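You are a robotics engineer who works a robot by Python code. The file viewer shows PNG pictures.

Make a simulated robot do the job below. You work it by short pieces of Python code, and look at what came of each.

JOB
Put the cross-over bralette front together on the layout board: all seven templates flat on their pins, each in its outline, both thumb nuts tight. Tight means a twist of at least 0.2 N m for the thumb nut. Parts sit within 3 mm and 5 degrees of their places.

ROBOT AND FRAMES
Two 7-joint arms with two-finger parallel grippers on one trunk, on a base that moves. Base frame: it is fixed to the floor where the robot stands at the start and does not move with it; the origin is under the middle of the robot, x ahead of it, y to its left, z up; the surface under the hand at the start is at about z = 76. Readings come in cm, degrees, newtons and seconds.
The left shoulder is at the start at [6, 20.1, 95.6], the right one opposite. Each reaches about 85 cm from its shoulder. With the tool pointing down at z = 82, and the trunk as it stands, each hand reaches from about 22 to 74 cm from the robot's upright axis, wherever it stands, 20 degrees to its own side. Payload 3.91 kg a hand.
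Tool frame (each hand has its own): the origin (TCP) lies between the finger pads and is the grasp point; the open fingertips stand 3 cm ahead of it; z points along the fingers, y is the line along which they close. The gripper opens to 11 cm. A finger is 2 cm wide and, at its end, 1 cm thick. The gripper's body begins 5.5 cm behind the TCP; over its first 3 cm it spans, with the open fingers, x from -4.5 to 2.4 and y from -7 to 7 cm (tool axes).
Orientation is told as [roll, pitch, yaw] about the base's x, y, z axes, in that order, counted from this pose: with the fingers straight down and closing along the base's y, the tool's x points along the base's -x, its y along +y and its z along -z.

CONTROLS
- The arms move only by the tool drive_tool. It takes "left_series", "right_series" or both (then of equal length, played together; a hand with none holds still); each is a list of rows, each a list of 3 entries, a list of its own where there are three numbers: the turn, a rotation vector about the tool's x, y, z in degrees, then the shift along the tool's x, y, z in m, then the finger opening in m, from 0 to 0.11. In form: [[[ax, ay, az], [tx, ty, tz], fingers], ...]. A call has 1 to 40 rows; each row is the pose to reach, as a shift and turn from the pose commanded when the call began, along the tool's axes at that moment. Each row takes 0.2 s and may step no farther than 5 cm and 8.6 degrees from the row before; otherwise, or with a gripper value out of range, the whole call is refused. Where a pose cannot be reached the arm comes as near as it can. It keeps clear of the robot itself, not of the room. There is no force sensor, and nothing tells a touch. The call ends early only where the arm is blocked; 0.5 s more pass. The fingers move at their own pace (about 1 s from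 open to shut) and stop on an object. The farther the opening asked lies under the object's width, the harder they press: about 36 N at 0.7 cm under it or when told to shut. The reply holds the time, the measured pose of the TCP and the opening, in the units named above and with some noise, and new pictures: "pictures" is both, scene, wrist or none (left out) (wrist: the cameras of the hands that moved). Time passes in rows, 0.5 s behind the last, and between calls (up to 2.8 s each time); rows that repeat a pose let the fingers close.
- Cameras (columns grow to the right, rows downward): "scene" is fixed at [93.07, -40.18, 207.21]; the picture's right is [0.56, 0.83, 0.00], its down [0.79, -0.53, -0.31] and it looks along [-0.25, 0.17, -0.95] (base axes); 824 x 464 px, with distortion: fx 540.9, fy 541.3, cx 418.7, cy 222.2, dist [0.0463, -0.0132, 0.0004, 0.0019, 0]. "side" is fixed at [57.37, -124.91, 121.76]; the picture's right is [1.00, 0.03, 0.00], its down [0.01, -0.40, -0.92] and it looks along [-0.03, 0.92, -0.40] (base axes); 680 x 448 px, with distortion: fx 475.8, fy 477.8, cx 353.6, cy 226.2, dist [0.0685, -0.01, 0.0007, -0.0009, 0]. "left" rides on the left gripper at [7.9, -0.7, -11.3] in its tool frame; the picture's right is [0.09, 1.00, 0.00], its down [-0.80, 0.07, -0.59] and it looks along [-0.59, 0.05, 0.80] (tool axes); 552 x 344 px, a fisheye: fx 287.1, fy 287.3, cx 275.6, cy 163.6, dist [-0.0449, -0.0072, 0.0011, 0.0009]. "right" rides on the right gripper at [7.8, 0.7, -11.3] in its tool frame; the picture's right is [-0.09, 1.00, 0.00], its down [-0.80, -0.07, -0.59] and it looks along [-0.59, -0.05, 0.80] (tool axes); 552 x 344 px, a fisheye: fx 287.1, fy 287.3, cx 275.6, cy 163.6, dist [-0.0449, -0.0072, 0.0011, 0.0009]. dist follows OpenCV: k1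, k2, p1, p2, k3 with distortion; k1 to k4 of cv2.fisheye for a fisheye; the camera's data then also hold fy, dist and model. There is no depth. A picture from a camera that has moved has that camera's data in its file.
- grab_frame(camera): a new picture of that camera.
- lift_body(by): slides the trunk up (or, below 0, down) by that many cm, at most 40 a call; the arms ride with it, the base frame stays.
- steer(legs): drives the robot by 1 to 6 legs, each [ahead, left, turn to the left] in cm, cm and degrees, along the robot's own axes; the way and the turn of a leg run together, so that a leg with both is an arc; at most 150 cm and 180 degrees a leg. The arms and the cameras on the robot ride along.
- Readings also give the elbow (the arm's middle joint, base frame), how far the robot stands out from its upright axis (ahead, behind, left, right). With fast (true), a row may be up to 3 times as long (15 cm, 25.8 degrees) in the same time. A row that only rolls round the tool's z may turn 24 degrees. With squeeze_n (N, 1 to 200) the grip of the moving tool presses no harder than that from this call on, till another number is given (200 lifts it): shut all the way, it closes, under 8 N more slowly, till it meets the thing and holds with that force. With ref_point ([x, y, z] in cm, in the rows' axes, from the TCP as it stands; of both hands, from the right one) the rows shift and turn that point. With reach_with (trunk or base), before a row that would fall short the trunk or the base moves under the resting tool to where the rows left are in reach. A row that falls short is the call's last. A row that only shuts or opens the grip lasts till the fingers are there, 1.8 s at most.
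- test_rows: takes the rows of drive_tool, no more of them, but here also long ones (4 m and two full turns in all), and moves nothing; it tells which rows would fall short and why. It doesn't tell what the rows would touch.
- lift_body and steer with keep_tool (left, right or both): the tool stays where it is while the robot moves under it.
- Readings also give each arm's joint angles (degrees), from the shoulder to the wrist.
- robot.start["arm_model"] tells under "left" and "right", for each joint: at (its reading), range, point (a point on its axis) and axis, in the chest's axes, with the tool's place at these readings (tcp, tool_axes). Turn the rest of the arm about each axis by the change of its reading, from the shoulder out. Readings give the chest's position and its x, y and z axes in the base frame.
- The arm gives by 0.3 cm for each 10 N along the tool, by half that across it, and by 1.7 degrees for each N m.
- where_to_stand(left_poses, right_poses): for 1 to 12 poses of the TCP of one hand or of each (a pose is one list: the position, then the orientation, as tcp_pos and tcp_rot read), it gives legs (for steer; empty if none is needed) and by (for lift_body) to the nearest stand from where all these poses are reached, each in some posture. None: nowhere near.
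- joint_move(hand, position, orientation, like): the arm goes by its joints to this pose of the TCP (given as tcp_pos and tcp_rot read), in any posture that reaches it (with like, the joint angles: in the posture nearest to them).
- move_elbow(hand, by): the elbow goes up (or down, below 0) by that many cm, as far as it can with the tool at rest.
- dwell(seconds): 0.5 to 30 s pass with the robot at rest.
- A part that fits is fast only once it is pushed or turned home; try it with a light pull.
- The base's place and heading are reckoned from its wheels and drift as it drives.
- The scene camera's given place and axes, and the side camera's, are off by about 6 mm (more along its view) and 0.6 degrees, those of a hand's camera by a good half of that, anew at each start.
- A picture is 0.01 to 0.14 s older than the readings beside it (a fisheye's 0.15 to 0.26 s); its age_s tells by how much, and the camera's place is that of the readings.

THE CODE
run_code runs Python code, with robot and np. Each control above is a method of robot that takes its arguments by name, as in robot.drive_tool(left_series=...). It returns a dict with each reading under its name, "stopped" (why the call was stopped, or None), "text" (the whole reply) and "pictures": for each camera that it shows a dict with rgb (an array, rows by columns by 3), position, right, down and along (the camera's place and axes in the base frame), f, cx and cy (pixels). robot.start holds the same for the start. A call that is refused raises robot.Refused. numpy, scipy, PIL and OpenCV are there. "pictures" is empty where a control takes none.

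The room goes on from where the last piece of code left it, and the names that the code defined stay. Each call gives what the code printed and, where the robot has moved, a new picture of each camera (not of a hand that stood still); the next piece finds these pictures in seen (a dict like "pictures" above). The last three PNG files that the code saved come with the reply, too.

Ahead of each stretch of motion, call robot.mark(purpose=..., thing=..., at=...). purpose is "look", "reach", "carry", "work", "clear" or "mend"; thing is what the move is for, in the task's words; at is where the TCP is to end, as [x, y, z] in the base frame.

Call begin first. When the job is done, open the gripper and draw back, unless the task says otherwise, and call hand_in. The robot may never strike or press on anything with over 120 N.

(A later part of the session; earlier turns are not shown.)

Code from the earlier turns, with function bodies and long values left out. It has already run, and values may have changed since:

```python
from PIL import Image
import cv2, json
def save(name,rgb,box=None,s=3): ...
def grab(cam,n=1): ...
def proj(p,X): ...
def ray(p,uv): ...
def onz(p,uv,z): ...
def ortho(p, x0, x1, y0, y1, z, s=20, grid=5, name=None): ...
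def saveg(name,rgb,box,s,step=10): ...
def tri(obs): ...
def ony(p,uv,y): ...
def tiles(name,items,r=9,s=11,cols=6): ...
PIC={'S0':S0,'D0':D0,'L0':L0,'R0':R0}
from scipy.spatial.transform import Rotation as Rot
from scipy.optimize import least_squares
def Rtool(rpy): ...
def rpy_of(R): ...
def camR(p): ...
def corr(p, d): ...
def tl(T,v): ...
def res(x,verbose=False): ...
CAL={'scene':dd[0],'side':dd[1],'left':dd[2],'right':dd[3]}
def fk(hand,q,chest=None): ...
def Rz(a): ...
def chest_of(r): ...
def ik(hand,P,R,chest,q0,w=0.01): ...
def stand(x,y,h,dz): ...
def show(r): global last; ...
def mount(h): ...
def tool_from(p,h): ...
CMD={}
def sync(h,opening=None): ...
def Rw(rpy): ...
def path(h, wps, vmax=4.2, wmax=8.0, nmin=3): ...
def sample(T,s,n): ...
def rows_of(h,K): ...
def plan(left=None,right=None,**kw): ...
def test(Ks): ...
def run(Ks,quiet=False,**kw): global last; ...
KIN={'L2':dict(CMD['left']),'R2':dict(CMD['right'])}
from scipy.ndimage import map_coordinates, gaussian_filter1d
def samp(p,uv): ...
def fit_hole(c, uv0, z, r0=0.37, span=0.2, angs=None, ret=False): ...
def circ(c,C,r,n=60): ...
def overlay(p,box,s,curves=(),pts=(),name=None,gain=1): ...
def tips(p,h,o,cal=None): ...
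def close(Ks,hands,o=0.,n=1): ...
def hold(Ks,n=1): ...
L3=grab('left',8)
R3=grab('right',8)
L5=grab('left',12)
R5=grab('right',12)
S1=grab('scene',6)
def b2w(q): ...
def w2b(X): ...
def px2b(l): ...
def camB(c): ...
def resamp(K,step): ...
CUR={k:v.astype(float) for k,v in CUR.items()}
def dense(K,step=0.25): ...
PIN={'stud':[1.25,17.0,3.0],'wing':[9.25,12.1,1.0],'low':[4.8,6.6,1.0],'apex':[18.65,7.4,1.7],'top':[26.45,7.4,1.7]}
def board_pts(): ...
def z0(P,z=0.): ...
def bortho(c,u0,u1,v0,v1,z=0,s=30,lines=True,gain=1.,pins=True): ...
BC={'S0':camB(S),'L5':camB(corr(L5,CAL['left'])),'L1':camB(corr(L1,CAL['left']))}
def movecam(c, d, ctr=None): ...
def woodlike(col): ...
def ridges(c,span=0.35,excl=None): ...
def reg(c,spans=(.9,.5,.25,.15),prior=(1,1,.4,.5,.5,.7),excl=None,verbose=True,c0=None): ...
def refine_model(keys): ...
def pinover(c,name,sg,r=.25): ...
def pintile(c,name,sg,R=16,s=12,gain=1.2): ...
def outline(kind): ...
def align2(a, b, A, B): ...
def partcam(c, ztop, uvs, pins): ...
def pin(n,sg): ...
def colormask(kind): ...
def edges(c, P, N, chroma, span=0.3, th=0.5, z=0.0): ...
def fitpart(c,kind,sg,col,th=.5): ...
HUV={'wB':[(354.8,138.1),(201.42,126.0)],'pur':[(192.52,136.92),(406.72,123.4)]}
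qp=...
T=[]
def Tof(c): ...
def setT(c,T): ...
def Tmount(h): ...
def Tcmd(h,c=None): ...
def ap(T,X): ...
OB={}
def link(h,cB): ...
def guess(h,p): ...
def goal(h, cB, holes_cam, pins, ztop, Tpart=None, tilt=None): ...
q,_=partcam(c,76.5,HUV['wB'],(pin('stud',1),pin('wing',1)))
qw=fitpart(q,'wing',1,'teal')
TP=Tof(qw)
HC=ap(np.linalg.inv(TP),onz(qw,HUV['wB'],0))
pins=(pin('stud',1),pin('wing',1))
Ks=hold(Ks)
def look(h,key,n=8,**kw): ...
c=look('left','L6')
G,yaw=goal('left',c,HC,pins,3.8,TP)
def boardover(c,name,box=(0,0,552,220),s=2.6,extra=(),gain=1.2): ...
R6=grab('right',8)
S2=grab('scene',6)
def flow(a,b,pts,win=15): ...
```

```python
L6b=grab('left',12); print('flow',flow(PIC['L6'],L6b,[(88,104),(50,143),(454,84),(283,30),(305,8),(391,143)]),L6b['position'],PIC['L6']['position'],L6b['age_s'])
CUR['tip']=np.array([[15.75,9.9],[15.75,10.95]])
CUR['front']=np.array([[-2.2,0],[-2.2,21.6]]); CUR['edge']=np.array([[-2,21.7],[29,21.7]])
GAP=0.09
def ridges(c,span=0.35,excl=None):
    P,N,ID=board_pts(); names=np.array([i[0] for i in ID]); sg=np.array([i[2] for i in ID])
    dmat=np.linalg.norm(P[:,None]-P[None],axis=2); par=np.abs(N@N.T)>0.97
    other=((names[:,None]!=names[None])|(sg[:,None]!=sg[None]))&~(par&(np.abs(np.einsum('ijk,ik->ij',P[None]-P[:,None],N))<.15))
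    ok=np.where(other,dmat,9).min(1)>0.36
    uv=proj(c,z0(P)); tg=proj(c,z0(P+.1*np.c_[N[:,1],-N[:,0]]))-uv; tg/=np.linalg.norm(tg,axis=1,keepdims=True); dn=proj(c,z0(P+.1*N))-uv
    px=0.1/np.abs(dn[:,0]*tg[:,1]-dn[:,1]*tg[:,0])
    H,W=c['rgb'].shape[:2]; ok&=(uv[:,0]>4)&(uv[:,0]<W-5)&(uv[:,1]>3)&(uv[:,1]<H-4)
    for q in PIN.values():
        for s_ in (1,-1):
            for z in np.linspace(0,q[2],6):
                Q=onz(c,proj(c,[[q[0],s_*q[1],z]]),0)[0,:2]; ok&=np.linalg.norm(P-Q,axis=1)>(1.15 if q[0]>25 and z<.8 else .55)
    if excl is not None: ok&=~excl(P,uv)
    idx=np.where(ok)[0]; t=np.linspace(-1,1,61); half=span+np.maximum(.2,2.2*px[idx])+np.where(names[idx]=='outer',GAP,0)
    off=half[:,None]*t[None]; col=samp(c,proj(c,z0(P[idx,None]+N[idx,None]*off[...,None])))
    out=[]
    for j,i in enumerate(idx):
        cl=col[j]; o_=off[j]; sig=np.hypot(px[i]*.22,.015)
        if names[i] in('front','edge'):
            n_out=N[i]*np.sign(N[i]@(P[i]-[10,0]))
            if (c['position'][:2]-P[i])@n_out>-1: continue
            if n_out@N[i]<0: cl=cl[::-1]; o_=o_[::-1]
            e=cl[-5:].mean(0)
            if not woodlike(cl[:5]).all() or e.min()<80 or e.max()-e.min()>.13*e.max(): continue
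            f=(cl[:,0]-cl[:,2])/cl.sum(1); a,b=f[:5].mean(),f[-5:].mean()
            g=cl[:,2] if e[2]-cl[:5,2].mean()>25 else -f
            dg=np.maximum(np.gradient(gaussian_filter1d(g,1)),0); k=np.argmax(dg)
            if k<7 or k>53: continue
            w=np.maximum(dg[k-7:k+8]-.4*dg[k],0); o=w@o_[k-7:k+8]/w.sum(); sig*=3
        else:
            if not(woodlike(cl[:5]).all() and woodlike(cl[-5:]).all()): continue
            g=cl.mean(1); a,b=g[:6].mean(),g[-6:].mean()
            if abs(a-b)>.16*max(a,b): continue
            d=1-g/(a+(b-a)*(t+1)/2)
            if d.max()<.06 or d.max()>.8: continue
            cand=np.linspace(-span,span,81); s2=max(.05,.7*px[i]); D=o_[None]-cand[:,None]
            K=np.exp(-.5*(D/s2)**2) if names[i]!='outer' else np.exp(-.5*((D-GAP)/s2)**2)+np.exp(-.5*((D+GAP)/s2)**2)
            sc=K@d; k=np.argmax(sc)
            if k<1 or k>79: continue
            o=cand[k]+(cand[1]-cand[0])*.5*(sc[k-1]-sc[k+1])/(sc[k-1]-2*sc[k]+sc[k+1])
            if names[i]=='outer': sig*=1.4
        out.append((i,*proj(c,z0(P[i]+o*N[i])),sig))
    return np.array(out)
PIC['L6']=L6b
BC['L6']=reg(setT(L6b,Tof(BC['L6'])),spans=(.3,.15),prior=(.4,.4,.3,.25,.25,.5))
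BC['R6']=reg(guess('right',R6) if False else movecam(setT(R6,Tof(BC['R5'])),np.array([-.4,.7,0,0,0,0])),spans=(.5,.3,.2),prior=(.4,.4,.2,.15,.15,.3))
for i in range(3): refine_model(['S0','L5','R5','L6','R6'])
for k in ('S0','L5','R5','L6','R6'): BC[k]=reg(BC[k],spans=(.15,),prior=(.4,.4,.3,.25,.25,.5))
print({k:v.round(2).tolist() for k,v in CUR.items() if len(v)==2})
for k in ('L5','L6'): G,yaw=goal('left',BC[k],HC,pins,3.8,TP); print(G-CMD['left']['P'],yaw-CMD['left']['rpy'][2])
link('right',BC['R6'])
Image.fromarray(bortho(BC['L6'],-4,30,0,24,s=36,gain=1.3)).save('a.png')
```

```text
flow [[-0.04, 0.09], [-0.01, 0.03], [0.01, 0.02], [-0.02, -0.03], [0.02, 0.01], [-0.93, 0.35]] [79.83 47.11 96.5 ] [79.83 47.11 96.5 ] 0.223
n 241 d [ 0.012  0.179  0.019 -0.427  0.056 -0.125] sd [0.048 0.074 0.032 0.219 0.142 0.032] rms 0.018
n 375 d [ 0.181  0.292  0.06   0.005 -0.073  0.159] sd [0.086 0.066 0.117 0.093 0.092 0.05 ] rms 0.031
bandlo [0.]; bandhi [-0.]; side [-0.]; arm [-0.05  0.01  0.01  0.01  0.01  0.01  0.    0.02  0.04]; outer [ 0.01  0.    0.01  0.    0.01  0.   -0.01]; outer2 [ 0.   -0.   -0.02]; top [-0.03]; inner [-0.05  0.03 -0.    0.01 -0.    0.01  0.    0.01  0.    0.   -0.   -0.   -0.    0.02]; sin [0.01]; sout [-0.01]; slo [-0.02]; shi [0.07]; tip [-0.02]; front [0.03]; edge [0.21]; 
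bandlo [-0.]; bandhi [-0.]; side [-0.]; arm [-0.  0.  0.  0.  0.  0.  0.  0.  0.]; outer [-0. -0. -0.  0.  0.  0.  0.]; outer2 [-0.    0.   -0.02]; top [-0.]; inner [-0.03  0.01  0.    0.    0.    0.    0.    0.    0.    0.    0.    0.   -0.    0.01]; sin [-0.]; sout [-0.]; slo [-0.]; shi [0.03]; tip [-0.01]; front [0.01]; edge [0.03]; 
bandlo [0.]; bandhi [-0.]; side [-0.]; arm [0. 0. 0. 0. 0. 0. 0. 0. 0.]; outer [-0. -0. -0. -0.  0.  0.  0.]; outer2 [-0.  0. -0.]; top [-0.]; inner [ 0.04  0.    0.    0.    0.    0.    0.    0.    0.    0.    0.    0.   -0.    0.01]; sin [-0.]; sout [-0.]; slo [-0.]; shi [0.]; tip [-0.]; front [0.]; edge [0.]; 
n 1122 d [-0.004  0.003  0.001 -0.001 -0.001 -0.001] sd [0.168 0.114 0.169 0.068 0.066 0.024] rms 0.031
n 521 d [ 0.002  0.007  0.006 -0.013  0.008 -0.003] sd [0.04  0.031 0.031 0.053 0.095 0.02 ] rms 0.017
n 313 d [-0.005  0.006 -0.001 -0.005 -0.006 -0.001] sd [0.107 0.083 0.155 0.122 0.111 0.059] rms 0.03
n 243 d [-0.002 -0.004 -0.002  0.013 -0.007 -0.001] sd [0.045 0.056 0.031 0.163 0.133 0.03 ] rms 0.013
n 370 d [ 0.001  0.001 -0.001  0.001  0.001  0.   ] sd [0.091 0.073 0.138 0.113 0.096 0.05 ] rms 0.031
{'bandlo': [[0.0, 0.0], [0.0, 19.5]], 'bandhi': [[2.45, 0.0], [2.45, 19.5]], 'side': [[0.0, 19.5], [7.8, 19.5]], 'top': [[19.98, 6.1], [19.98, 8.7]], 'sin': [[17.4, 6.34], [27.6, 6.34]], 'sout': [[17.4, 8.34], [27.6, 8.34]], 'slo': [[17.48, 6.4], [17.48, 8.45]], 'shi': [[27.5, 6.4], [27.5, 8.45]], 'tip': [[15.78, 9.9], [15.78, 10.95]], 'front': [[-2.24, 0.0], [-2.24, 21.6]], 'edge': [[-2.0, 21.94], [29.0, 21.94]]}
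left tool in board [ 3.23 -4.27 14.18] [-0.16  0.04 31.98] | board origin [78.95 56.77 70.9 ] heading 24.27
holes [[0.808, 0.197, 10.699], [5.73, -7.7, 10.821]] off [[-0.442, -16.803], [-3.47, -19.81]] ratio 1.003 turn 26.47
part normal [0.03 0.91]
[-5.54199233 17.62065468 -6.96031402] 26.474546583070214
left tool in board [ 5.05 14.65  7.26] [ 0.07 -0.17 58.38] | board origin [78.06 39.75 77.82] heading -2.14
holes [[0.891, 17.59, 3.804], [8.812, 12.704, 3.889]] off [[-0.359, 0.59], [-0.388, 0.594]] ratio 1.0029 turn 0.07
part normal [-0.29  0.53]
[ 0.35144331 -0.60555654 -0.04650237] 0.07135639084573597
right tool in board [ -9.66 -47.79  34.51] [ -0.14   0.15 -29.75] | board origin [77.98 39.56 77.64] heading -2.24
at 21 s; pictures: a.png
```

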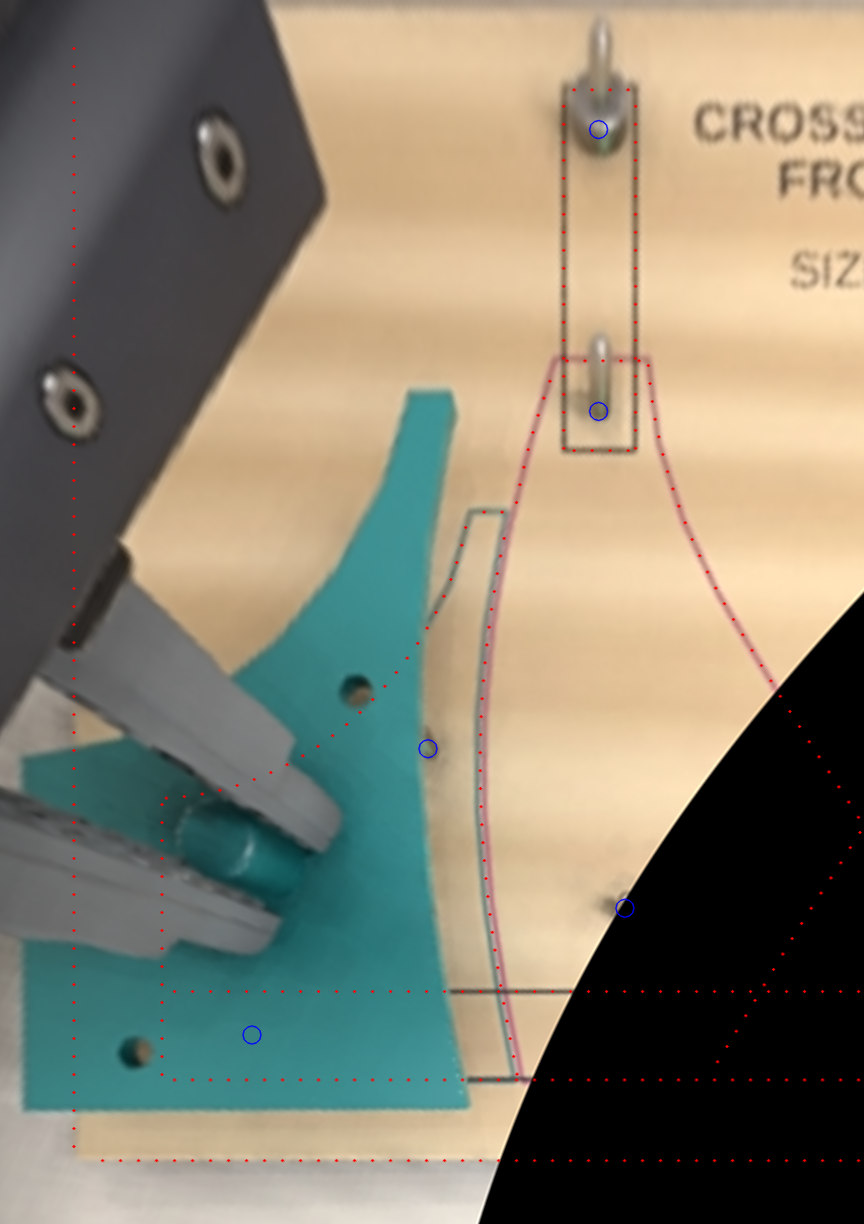

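```python
G,yaw=goal('left',BC['L6'],HC,pins,3.25,TP)
def line(h,P,yaw=None,o=None,n=3,holdn=0,rp=None):
    c=CMD[h]; a=np.r_[c['P'],c['rpy'],c['o']]; b=a.copy(); b[:3]=P
    if yaw is not None: b[5]=yaw
    if o is not None: b[6]=o
    if rp is not None: b[3:5]=rp
    t=np.arange(1,n+1)/n; t=t*t*(3-2*t); return {h:np.vstack([a+(b-a)*t[:,None]]+[b]*holdn)}
r=run(line('left',G,yaw,n=3))
```

```text
left tool in board [ 5.05 14.65  7.26] [ 0.07 -0.17 58.38] | board origin [78.06 39.75 77.82] heading -2.14
holes [[0.891, 17.59, 3.804], [8.812, 12.704, 3.889]] off [[-0.359, 0.59], [-0.388, 0.594]] ratio 1.0029 turn 0.07
part normal [-0.29  0.53]
rows 3 stopped None t 21.8 chest [22.91, 18.0, 113.54]
left cmd [84.   53.6  84.49] [ 0.    0.   56.32] | cam [83.89 53.58 84.51] [ 0.04 -0.04 56.15] | read [83.86, 53.5, 84.54] [0.1, 0.0, 56.1] open 1.48 
   q [13.3, 66.6, -9.6, 55.1, -13.0, 53.4, 46.8] elbow [58.73, 49.64, 123.55]
at 22 s; pictures: scene, left, side
```

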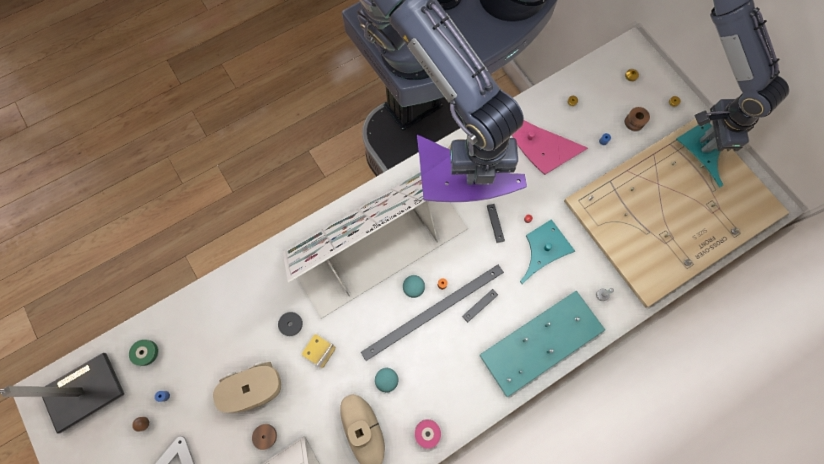

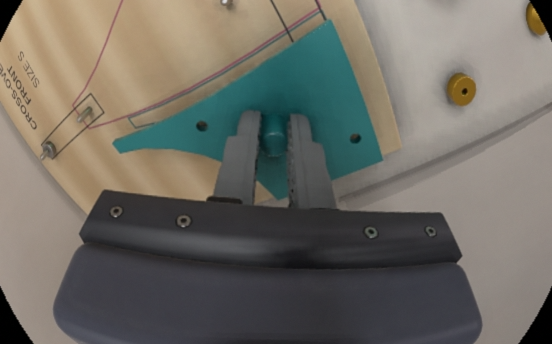

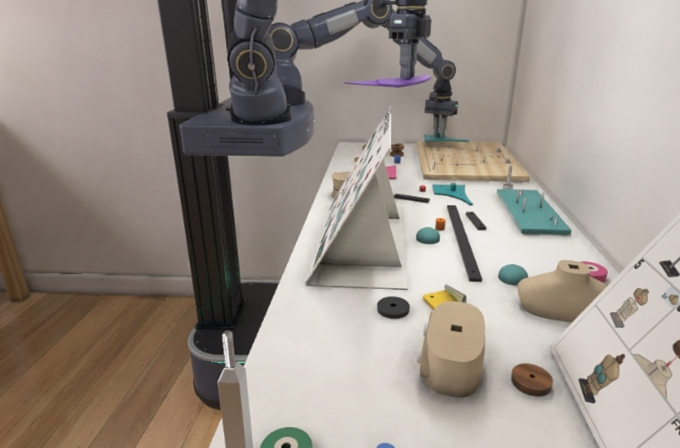

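```python
c=look('left','L7',n=10,spans=(.3,.15))
print([fit_hole(setT(c,TP),uv,0)[0].round(2) for uv in HUV['wB']])
G,yaw=goal('left',c,HC,pins,3.25,TP); print(G-CMD['left']['P'],yaw-CMD['left']['rpy'][2])
boardover(c,'a.png')
```

```text
n 234 d [ 0.006  0.135 -0.088  0.243 -0.056 -0.099] sd [0.044 0.064 0.028 0.194 0.129 0.03 ] rms 0.014
[array([354.91, 138.23]), array([201.45, 125.87])]
left tool in board [ 5.45 14.23  6.61] [ 0.08 -0.24 58.35] | board origin [78.05 39.57 77.87] heading -2.04
holes [[1.298, 17.18, 3.155], [9.216, 12.291, 3.238]] off [[0.048, 0.18], [0.016, 0.181]] ratio 1.0029 turn 0.1
part normal [-0.31  0.47]
[-0.03769873 -0.1789083   0.05363552] 0.10014564296717765
at 22 s; pictures: a.png
```

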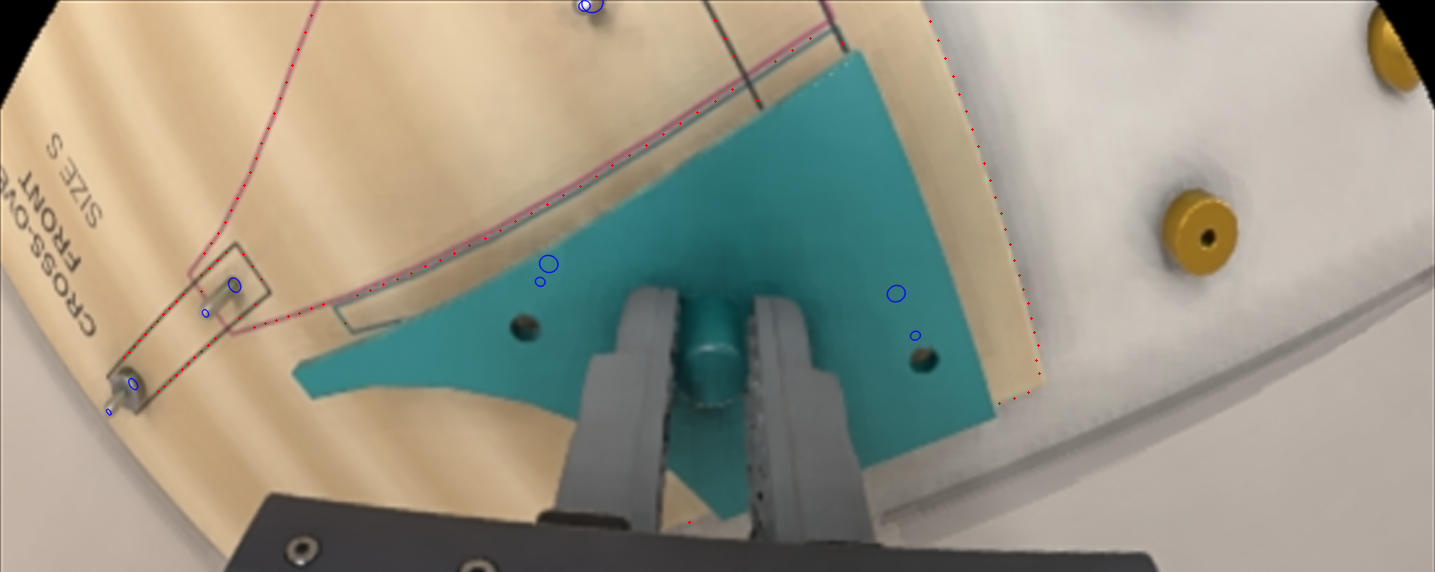

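```python
def seq(h,steps):
    # steps: (P,yaw,o,n)
    keep=dict(CMD[h]); out=[]
    for P_,y_,o_,n_ in steps:
        K=line(h,P_,y_,o_,n_)[h]; out.append(K); CMD[h]=dict(P=K[-1,:3],rpy=K[-1,3:6],o=K[-1,6])
    CMD[h]=keep; return {h:np.vstack(out)}
g0=G.copy(); g0[2]=CMD['left']['P'][2]
r=run(seq('left',[(g0,yaw,None,2),(G-[0,0,1.4],yaw,None,4)]))
c=look('left','L8',n=10,spans=(.3,.15))
G,yaw=goal('left',c,HC,pins,0.5,TP); print(G-CMD['left']['P'],yaw-CMD['left']['rpy'][2])
def holezoom(c,TP,uvs,name,pinl=(),R=14,s=18,gain=1.8):
    T=[]
    for uv in uvs:
        x,y=np.round(uv).astype(int); cur=[circ(setT(c,TP),onz(setT(c,TP),uv,0)[0],.35)]
        for n,sg in pinl: cur+=[(q,(0,0,255)) for q in pinover(c,n,sg)]
        T.append(overlay(c,(x-R,y-R,x+R,y+R),s,cur,gain=gain))
    Image.fromarray(np.hstack(T)).save(name)
holezoom(c,TP,HUV['wB'],'b.png',[('stud',1),('wing',1)]); boardover(c,'a.png')
```

```text
rows 6 stopped None t 23.2 chest [22.92, 18.0, 113.54]
left cmd [83.96 53.42 83.14] [ 0.    0.   56.42] | cam [83.92 53.35 83.31] [ 0.19 -0.07 56.59] | read [83.84, 53.33, 83.18] [0.1, 0.1, 56.6] open 1.48 
   q [13.6, 68.1, -9.8, 54.5, -12.8, 52.5, 47.3] elbow [58.96, 49.25, 123.08]
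n 206 d [ 0.118 -0.097  0.128  0.326  0.02   0.374] sd [0.042 0.086 0.037 0.234 0.14  0.064] rms 0.014
left tool in board [ 5.49 14.05  5.43] [ 0.19 -0.27 58.83] | board origin [77.89 39.62 77.71] heading -2.41
holes [[1.305, 16.961, 1.986], [9.263, 12.137, 2.052]] off [[0.055, -0.039], [0.063, 0.027]] ratio 1.0029 turn -0.37
part normal [-0.24  0.39]
[-0.06197895  0.00699301 -1.51887377] -0.3740732704142431
at 23 s; pictures: scene, left, side, b.png, a.png
```

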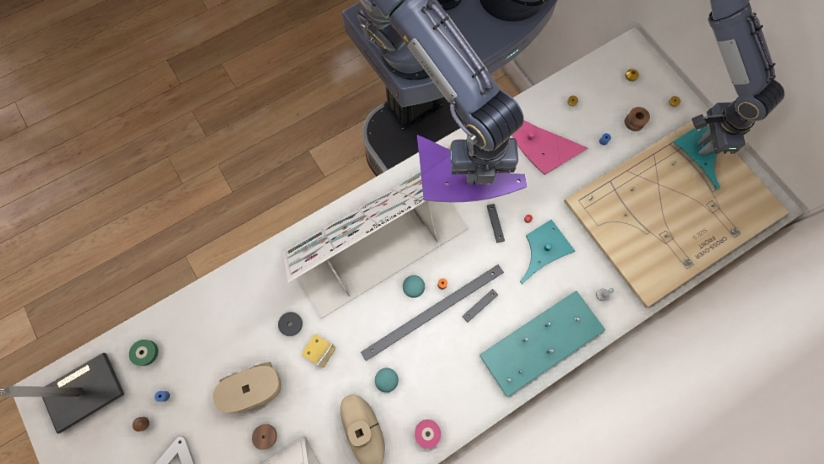

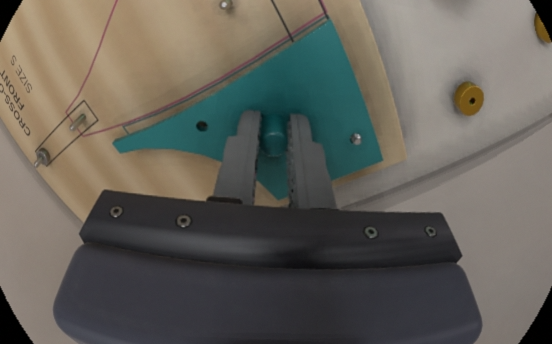

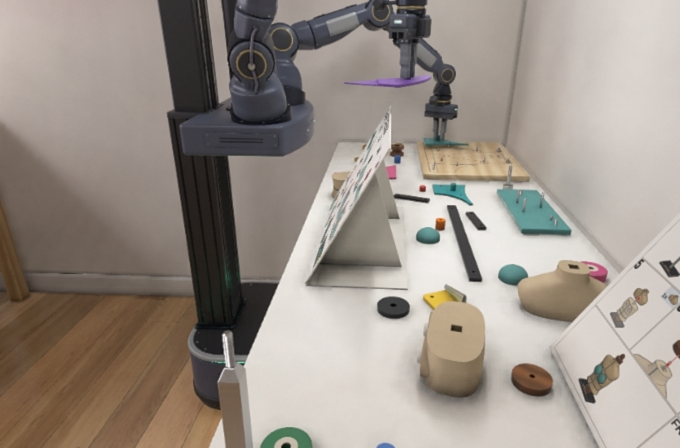

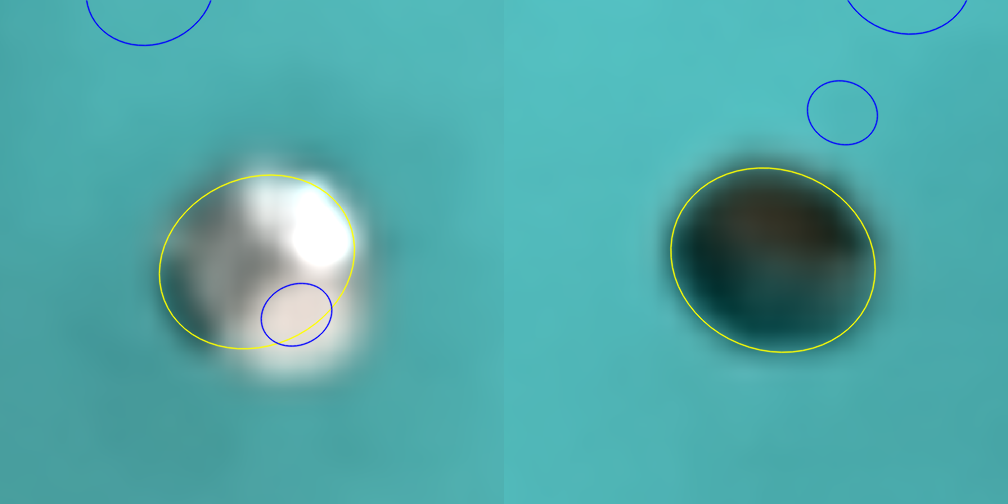

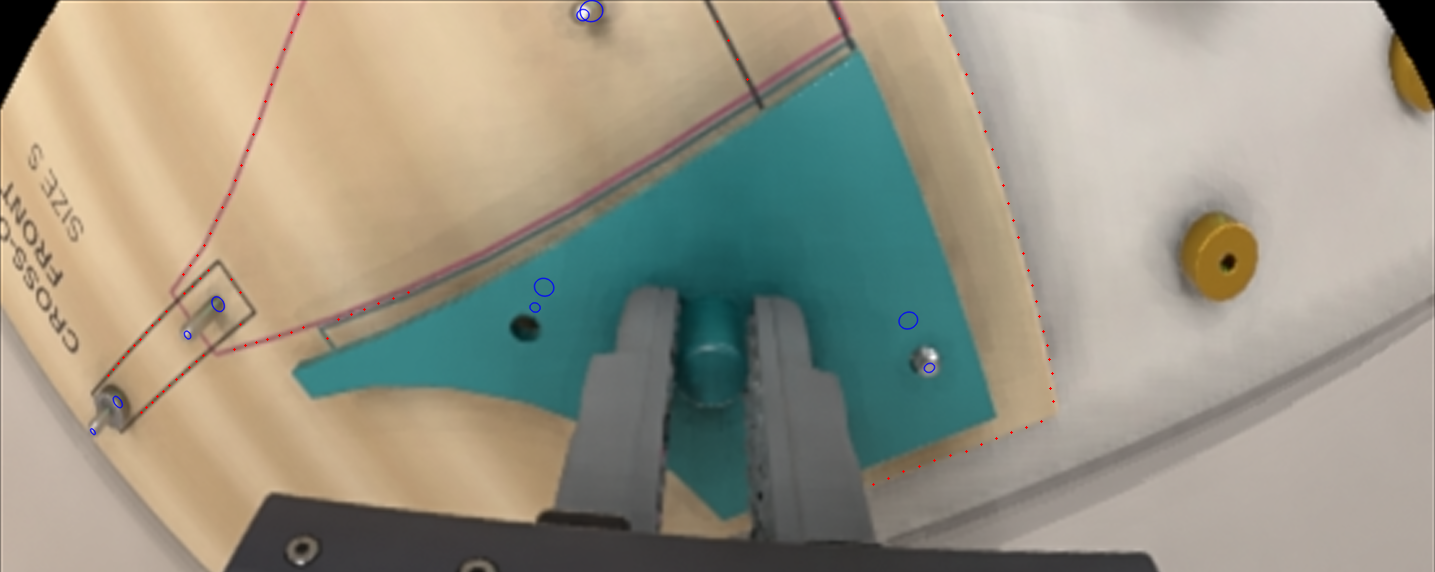

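```python
r=run(line('left',G+[0.01,0,0],yaw+0.15,n=4))
c=look('left','L9',n=8,spans=(.3,.15))
G,yaw=goal('left',c,HC,pins,0.5,TP); print(G-CMD['left']['P'],yaw-CMD['left']['rpy'][2])
holezoom(c,TP,HUV['wB'],'b.png',[('stud',1),('wing',1)],R=20,s=14); boardover(c,'a.png')
print('part flow',flow(L3,PIC['L9'],[(113,143),(120,152),(330,19),(382,159),(278,199)]))
```

```text
rows 4 stopped None t 24.3 chest [22.79, 18.16, 113.62]
left cmd [83.91 53.43 81.62] [ 0.    0.   56.19] | cam [83.9  53.41 81.8 ] [ 0.16 -0.26 56.59] | read [83.84, 53.26, 81.83] [0.2, -0.2, 56.6] open 1.48 
   q [13.9, 69.8, -10.0, 53.7, -12.8, 51.4, 47.4] elbow [59.32, 49.33, 121.73]
n 195 d [ 0.021 -0.074  0.154  0.19   0.026  0.203] sd [0.035 0.076 0.035 0.213 0.13  0.066] rms 0.013
left tool in board [ 5.42 14.03  4.09] [ 0.12 -0.15 58.81] | board origin [77.85 39.66 77.53] heading -2.61
holes [[1.244, 16.936, 0.637], [9.2, 12.109, 0.713]] off [[-0.006, -0.064], [0.0, -0.001]] ratio 1.0029 turn -0.35
part normal [-0.23  0.52]
[ 0.00146207  0.0310876  -0.17464581] -0.3536306356072956
part flow [[-152.77, 45.55], [-157.48, 57.08], [10.87, -65.47], [71.67, 222.43], [-62.95, -16.22]]
at 24 s; pictures: scene, left, side, b.png, a.png
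```

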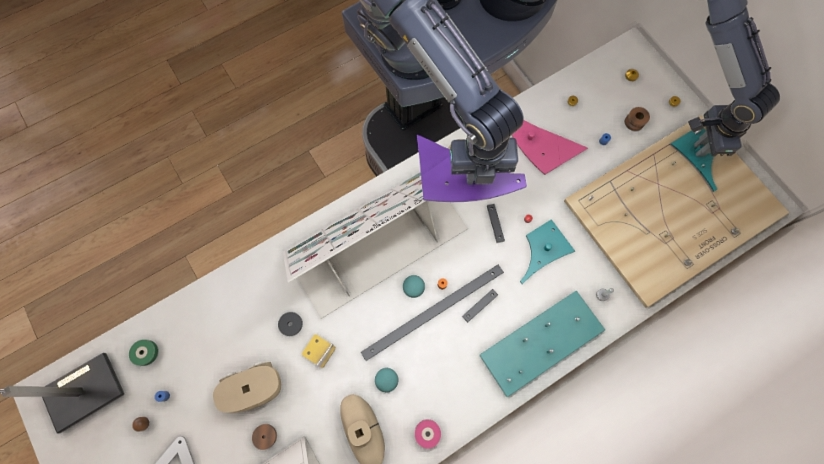

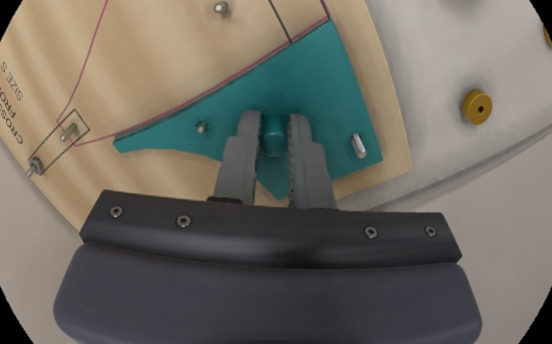

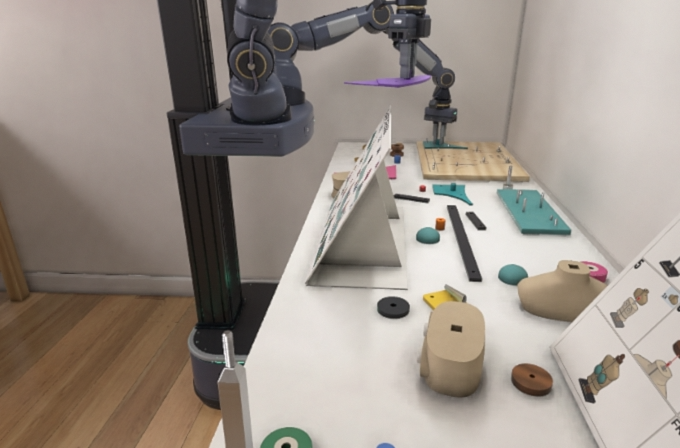

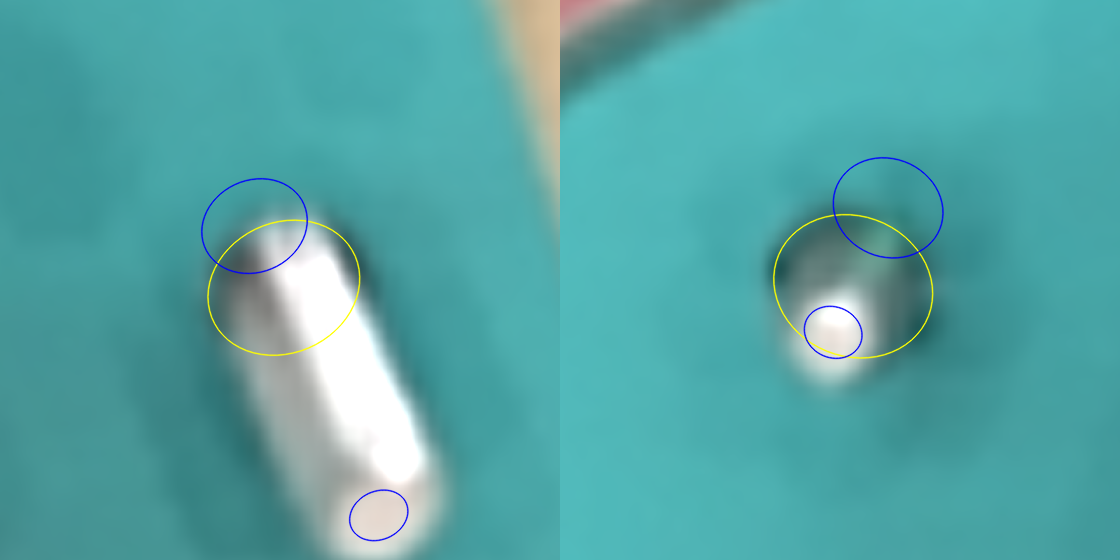

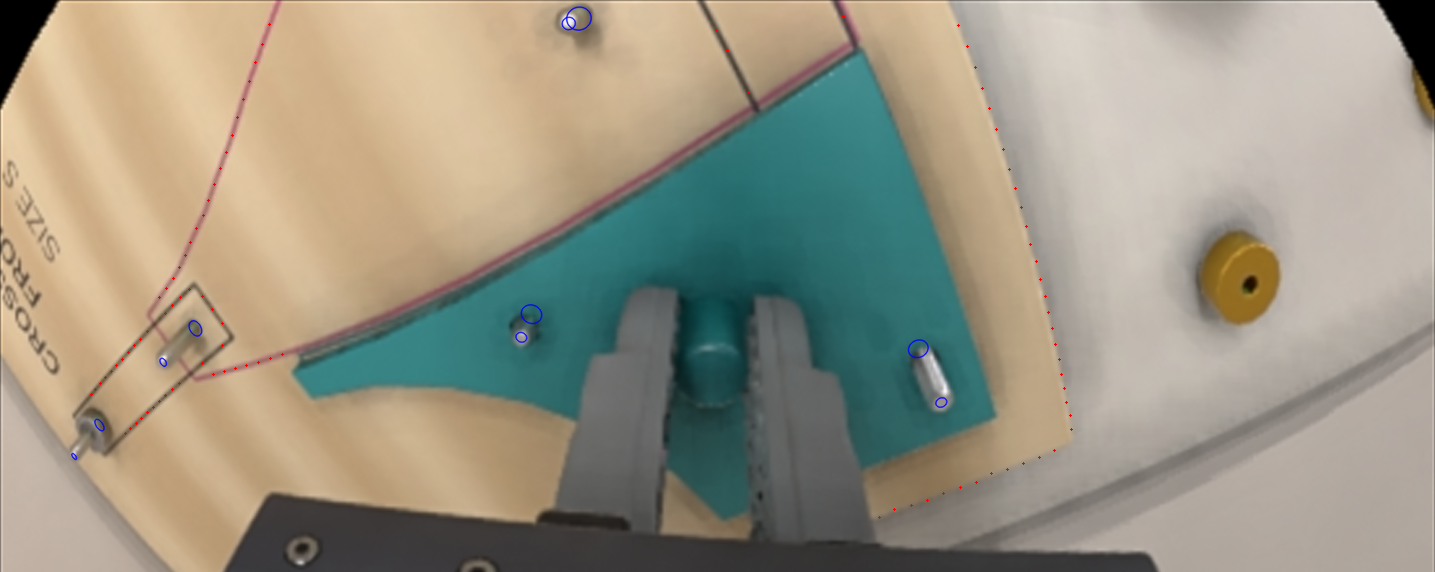

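```python
PIN['stud'][2]=2.5; PIN['wing'][2]=1.25; PIN['low'][2]=1.25
p=CMD['left']['P'].copy()
robot.mark(purpose='clear',thing='left wing template',at=[float(v) for v in p+[0,0,5]])
K=np.vstack([line('left',p-[0,0,.12],None,0,n=1)['left'],np.r_[p-[0,0,.12],CMD['left']['rpy'],3.4][None]])
r=run({'left':K})
c=look('left','L10',n=8,spans=(.3,.15))
pc=fitpart(setT(c,np.array([[1,0,0,0],[0,1,0,0],[0,0,1,-.5],[0,0,0,1.]])@Tof(c)),'wing',1,'teal') if False else None
boardover(c,'a.png',extra=[proj(c,z0(outline('wing')[0],.5))])
```

```text
rows 2 stopped None t 25.1 chest [22.81, 18.18, 113.6]
left cmd [83.91 53.43 81.5 ] [ 0.    0.   56.19] | cam [83.88 53.36 81.66] [ 0.29 -0.18 56.1 ] | read [83.75, 53.34, 81.67] [0.2, -0.1, 56.1] open 3.34 
   q [14.2, 70.1, -9.9, 53.4, -12.9, 51.4, 46.8] elbow [59.71, 49.63, 121.65]
n 190 d [-0.081  0.028 -0.285  0.36  -0.007 -0.474] sd [0.034 0.082 0.035 0.232 0.128 0.071] rms 0.013
at 25 s; pictures: scene, left, side, a.png
```

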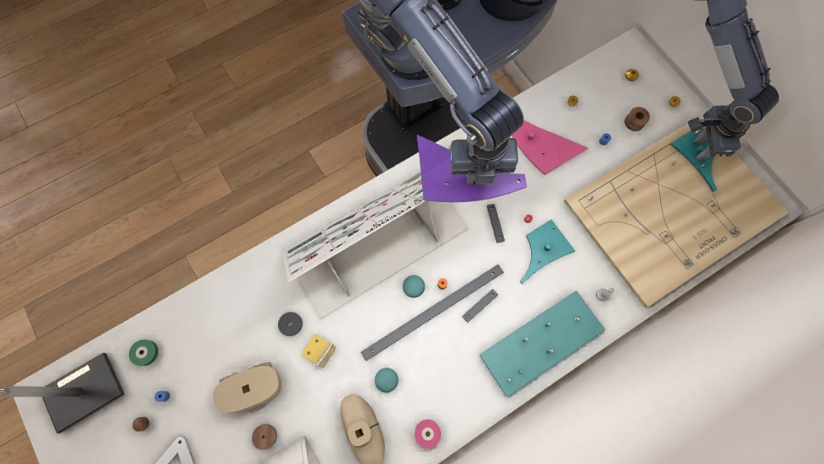

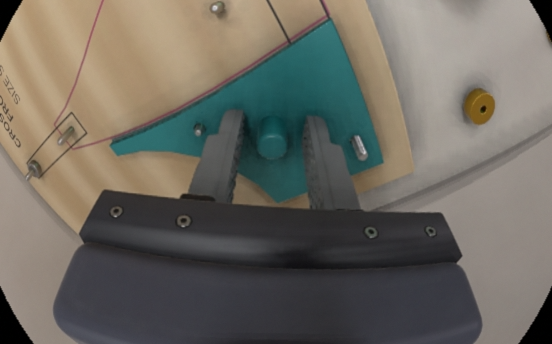

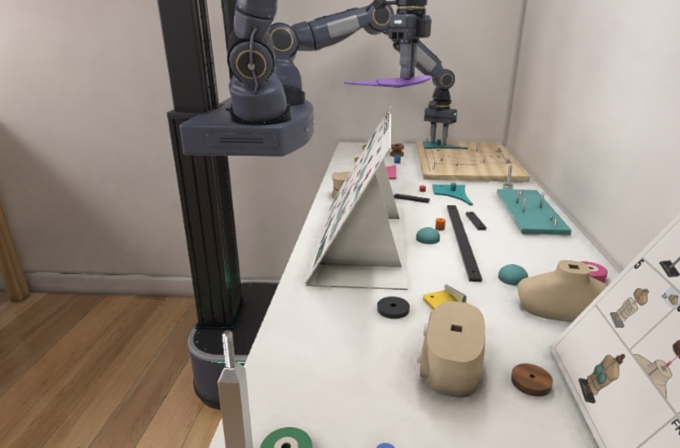

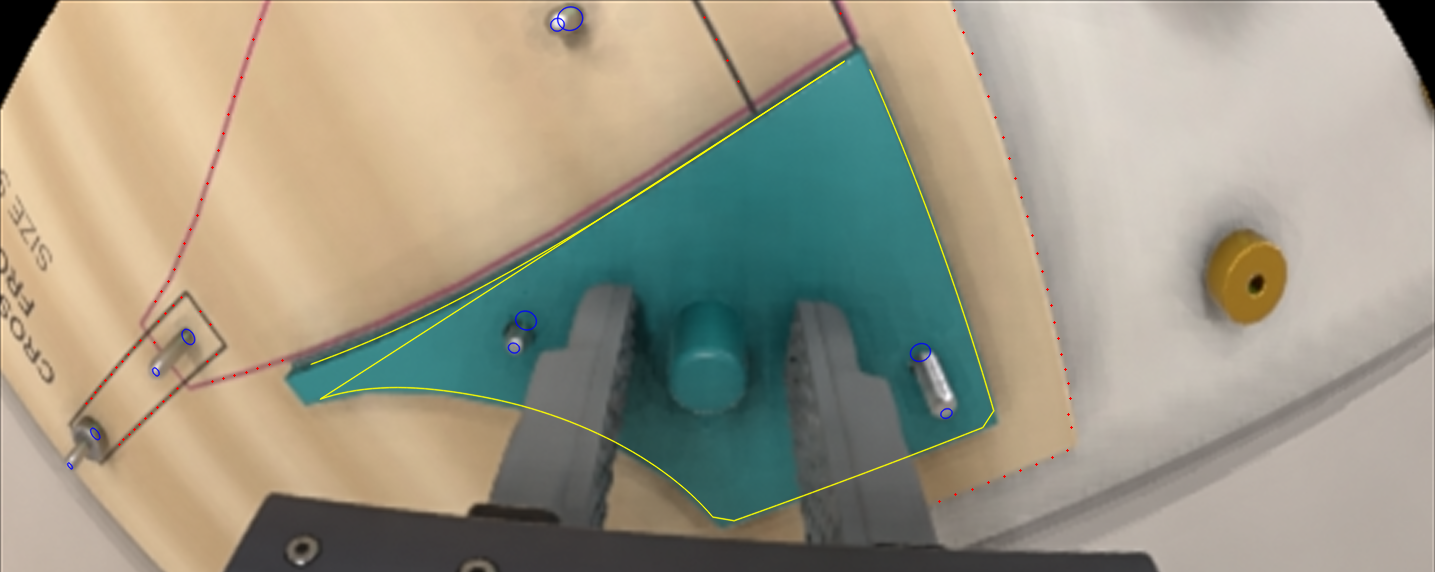

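```python
TH=0.6
link('left',BC['L7'] if False else BC['L10'])
p=CMD['left']['P'].copy()
Ks=plan(left=[(p+[-.2,-.2,3.5],56.5,3.6),((76,45,91),66,4),((60.5,27,90.5),85,4.2),((56.2,21.75,85.5),90.5,4.2)],vmax=4.2); test(Ks)
robot.mark(purpose='reach',thing='pink cup template',at=[56.2,21.75,79.85])
r=run(hold(Ks))
L11=grab('left',8); PIC['L11']=L11; KIN['L11']=dict(CMD['left'])
saveg('a.png',L11['rgb'],(100,0,460,220),3.8,10)
```

```text
left tool in board [ 5.4  14.09  3.73] [ 0.18 -0.31 58.33] | board origin [77.98 39.54 77.77] heading -2.14
test: every row is in reach
rows 16 stopped None t 29.2 chest [22.91, 18.0, 113.48]
left cmd [56.2  21.75 85.5 ] [ 0.   0.  90.5] | cam [56.06 21.68 85.74] [ 0.12 -0.02 90.49] | read [56.09, 21.65, 85.73] [0.1, 0.1, 90.4] open 4.16 
   q [-43.8, 59.2, -20.8, 120.0, 3.5, 13.1, 118.4] elbow [49.38, 25.06, 136.69]
at 29 s; pictures: scene, left, side, a.png
```

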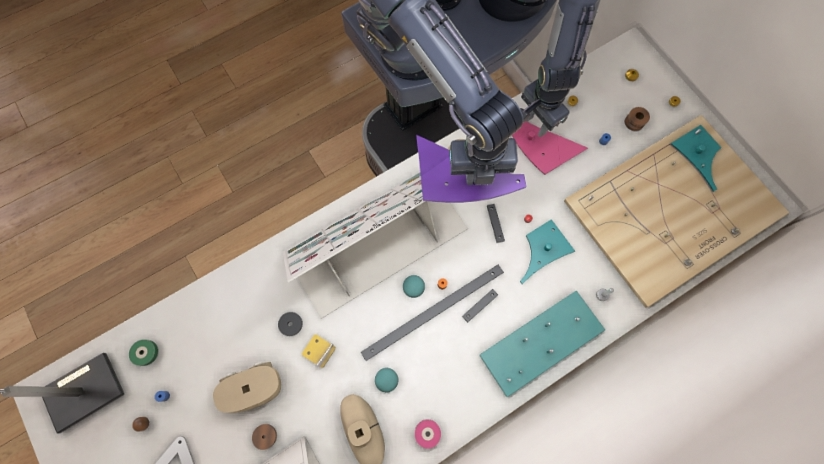

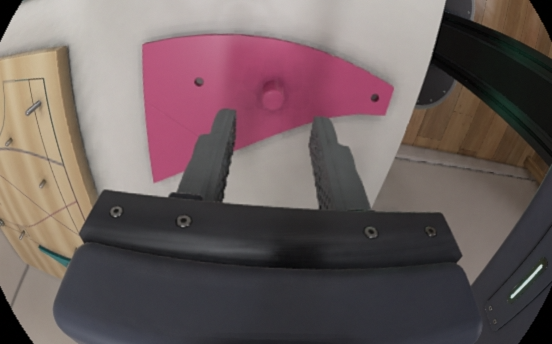

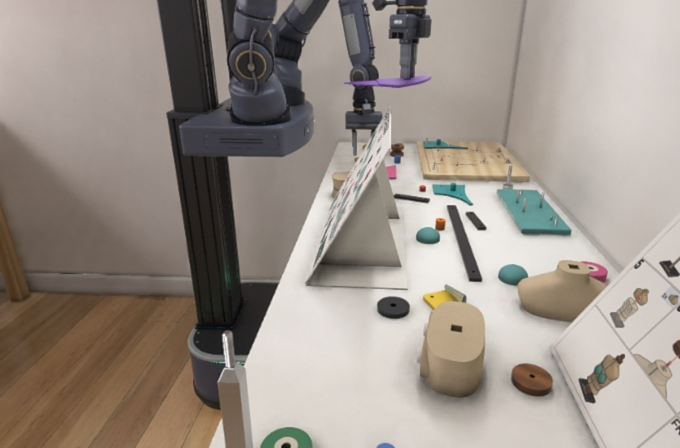

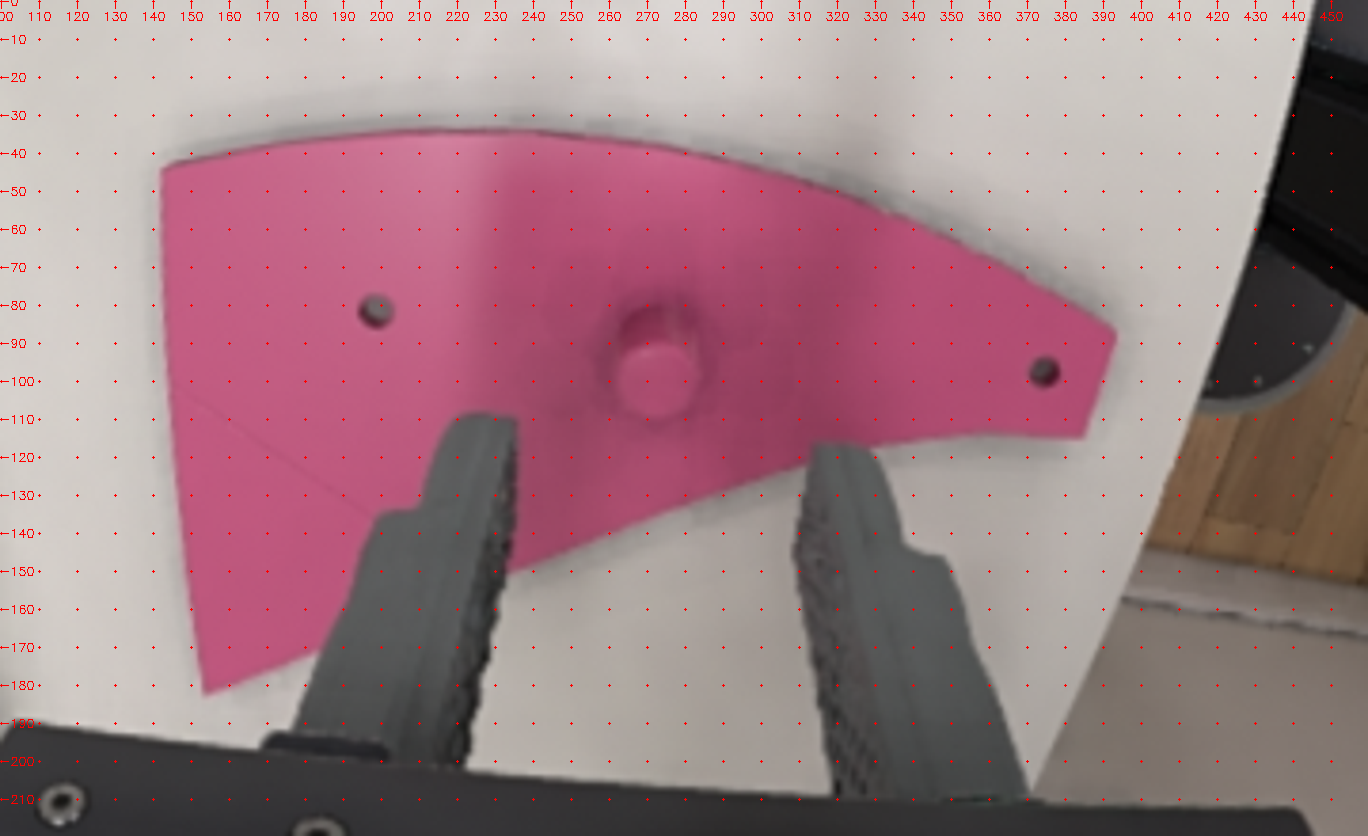

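```python
def incmd(h,p,k=None): return setT(p,Tcmd(h,k)@Tmount(h))
c=incmd('left',L11)
hs=[fit_hole(c,uv,76.4)[0] for uv in ((198.7,81.5),(374.5,97.5))]; X=onz(c,hs,76.4); d=np.linalg.norm(X[0]-X[1]); Hc=(c['position'][2]-76.4)*13.82/d; zt=c['position'][2]-Hc
print(hs,X,d,'plate top at',zt)
kn=onz(c,[(272.6,99.7)],zt+2.05)[0]; print('knob',kn,onz(c,hs,zt))
c3=setT(L3,Tmount('left')); w=ray(c3,[(273,143)])[0]; o=c3['position']; zk=ap(Tmount('left'),HC)[:,2].mean()-2.05; print('knob in tool at L3',o+w*(zk-o[2])/w[2], ap(Tmount('left'),HC))
```

```text
[array([198.58116525,  81.42469978]), array([374.49264681,  97.51913638])] [[61.98034966 21.45129441 76.4       ]
 [48.16912615 21.26787426 76.4       ]] 13.812441410607406 plate top at 76.3888834233943
knob [56.2586617  21.66612538 78.43888342] [[61.98313405 21.45552776 76.38888342]
 [48.16435262 21.27200724 76.38888342]]
knob in tool at L3 [0.12960869 0.00718988 1.3688183 ] [[-0.31444528  5.07589709  3.46681552]
 [-0.3065781  -4.23021008  3.37082108]]
at 29 s; pictures: none, as the robot has not moved
```

```python
g=np.array([56.25,21.7,76.39+3.42])
r=run(close(hold(plan(left=[(g,90.6,3.2)],vmax=2.5)),('left',)))
L12=grab('left',10); PIC['L12']=L12; KIN['L12']=dict(CMD['left'])
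saveg('a.png',L12['rgb'],(100,0,460,220),3.8,10)
```

```text
rows 8 stopped None t 31.4 chest [22.92, 18.0, 113.48]
left cmd [56.25 21.7  79.81] [ 0.   0.  90.6] | cam [56.25 21.64 79.85] [ 0.19 -0.23 90.5 ] | read [56.15, 21.53, 79.8] [0.3, -0.1, 90.7] open 1.47 
   q [-39.7, 69.7, -18.7, 116.1, 4.7, 6.1, 117.3] elbow [52.94, 23.3, 131.48]
at 31 s; pictures: scene, left, side, a.png
```

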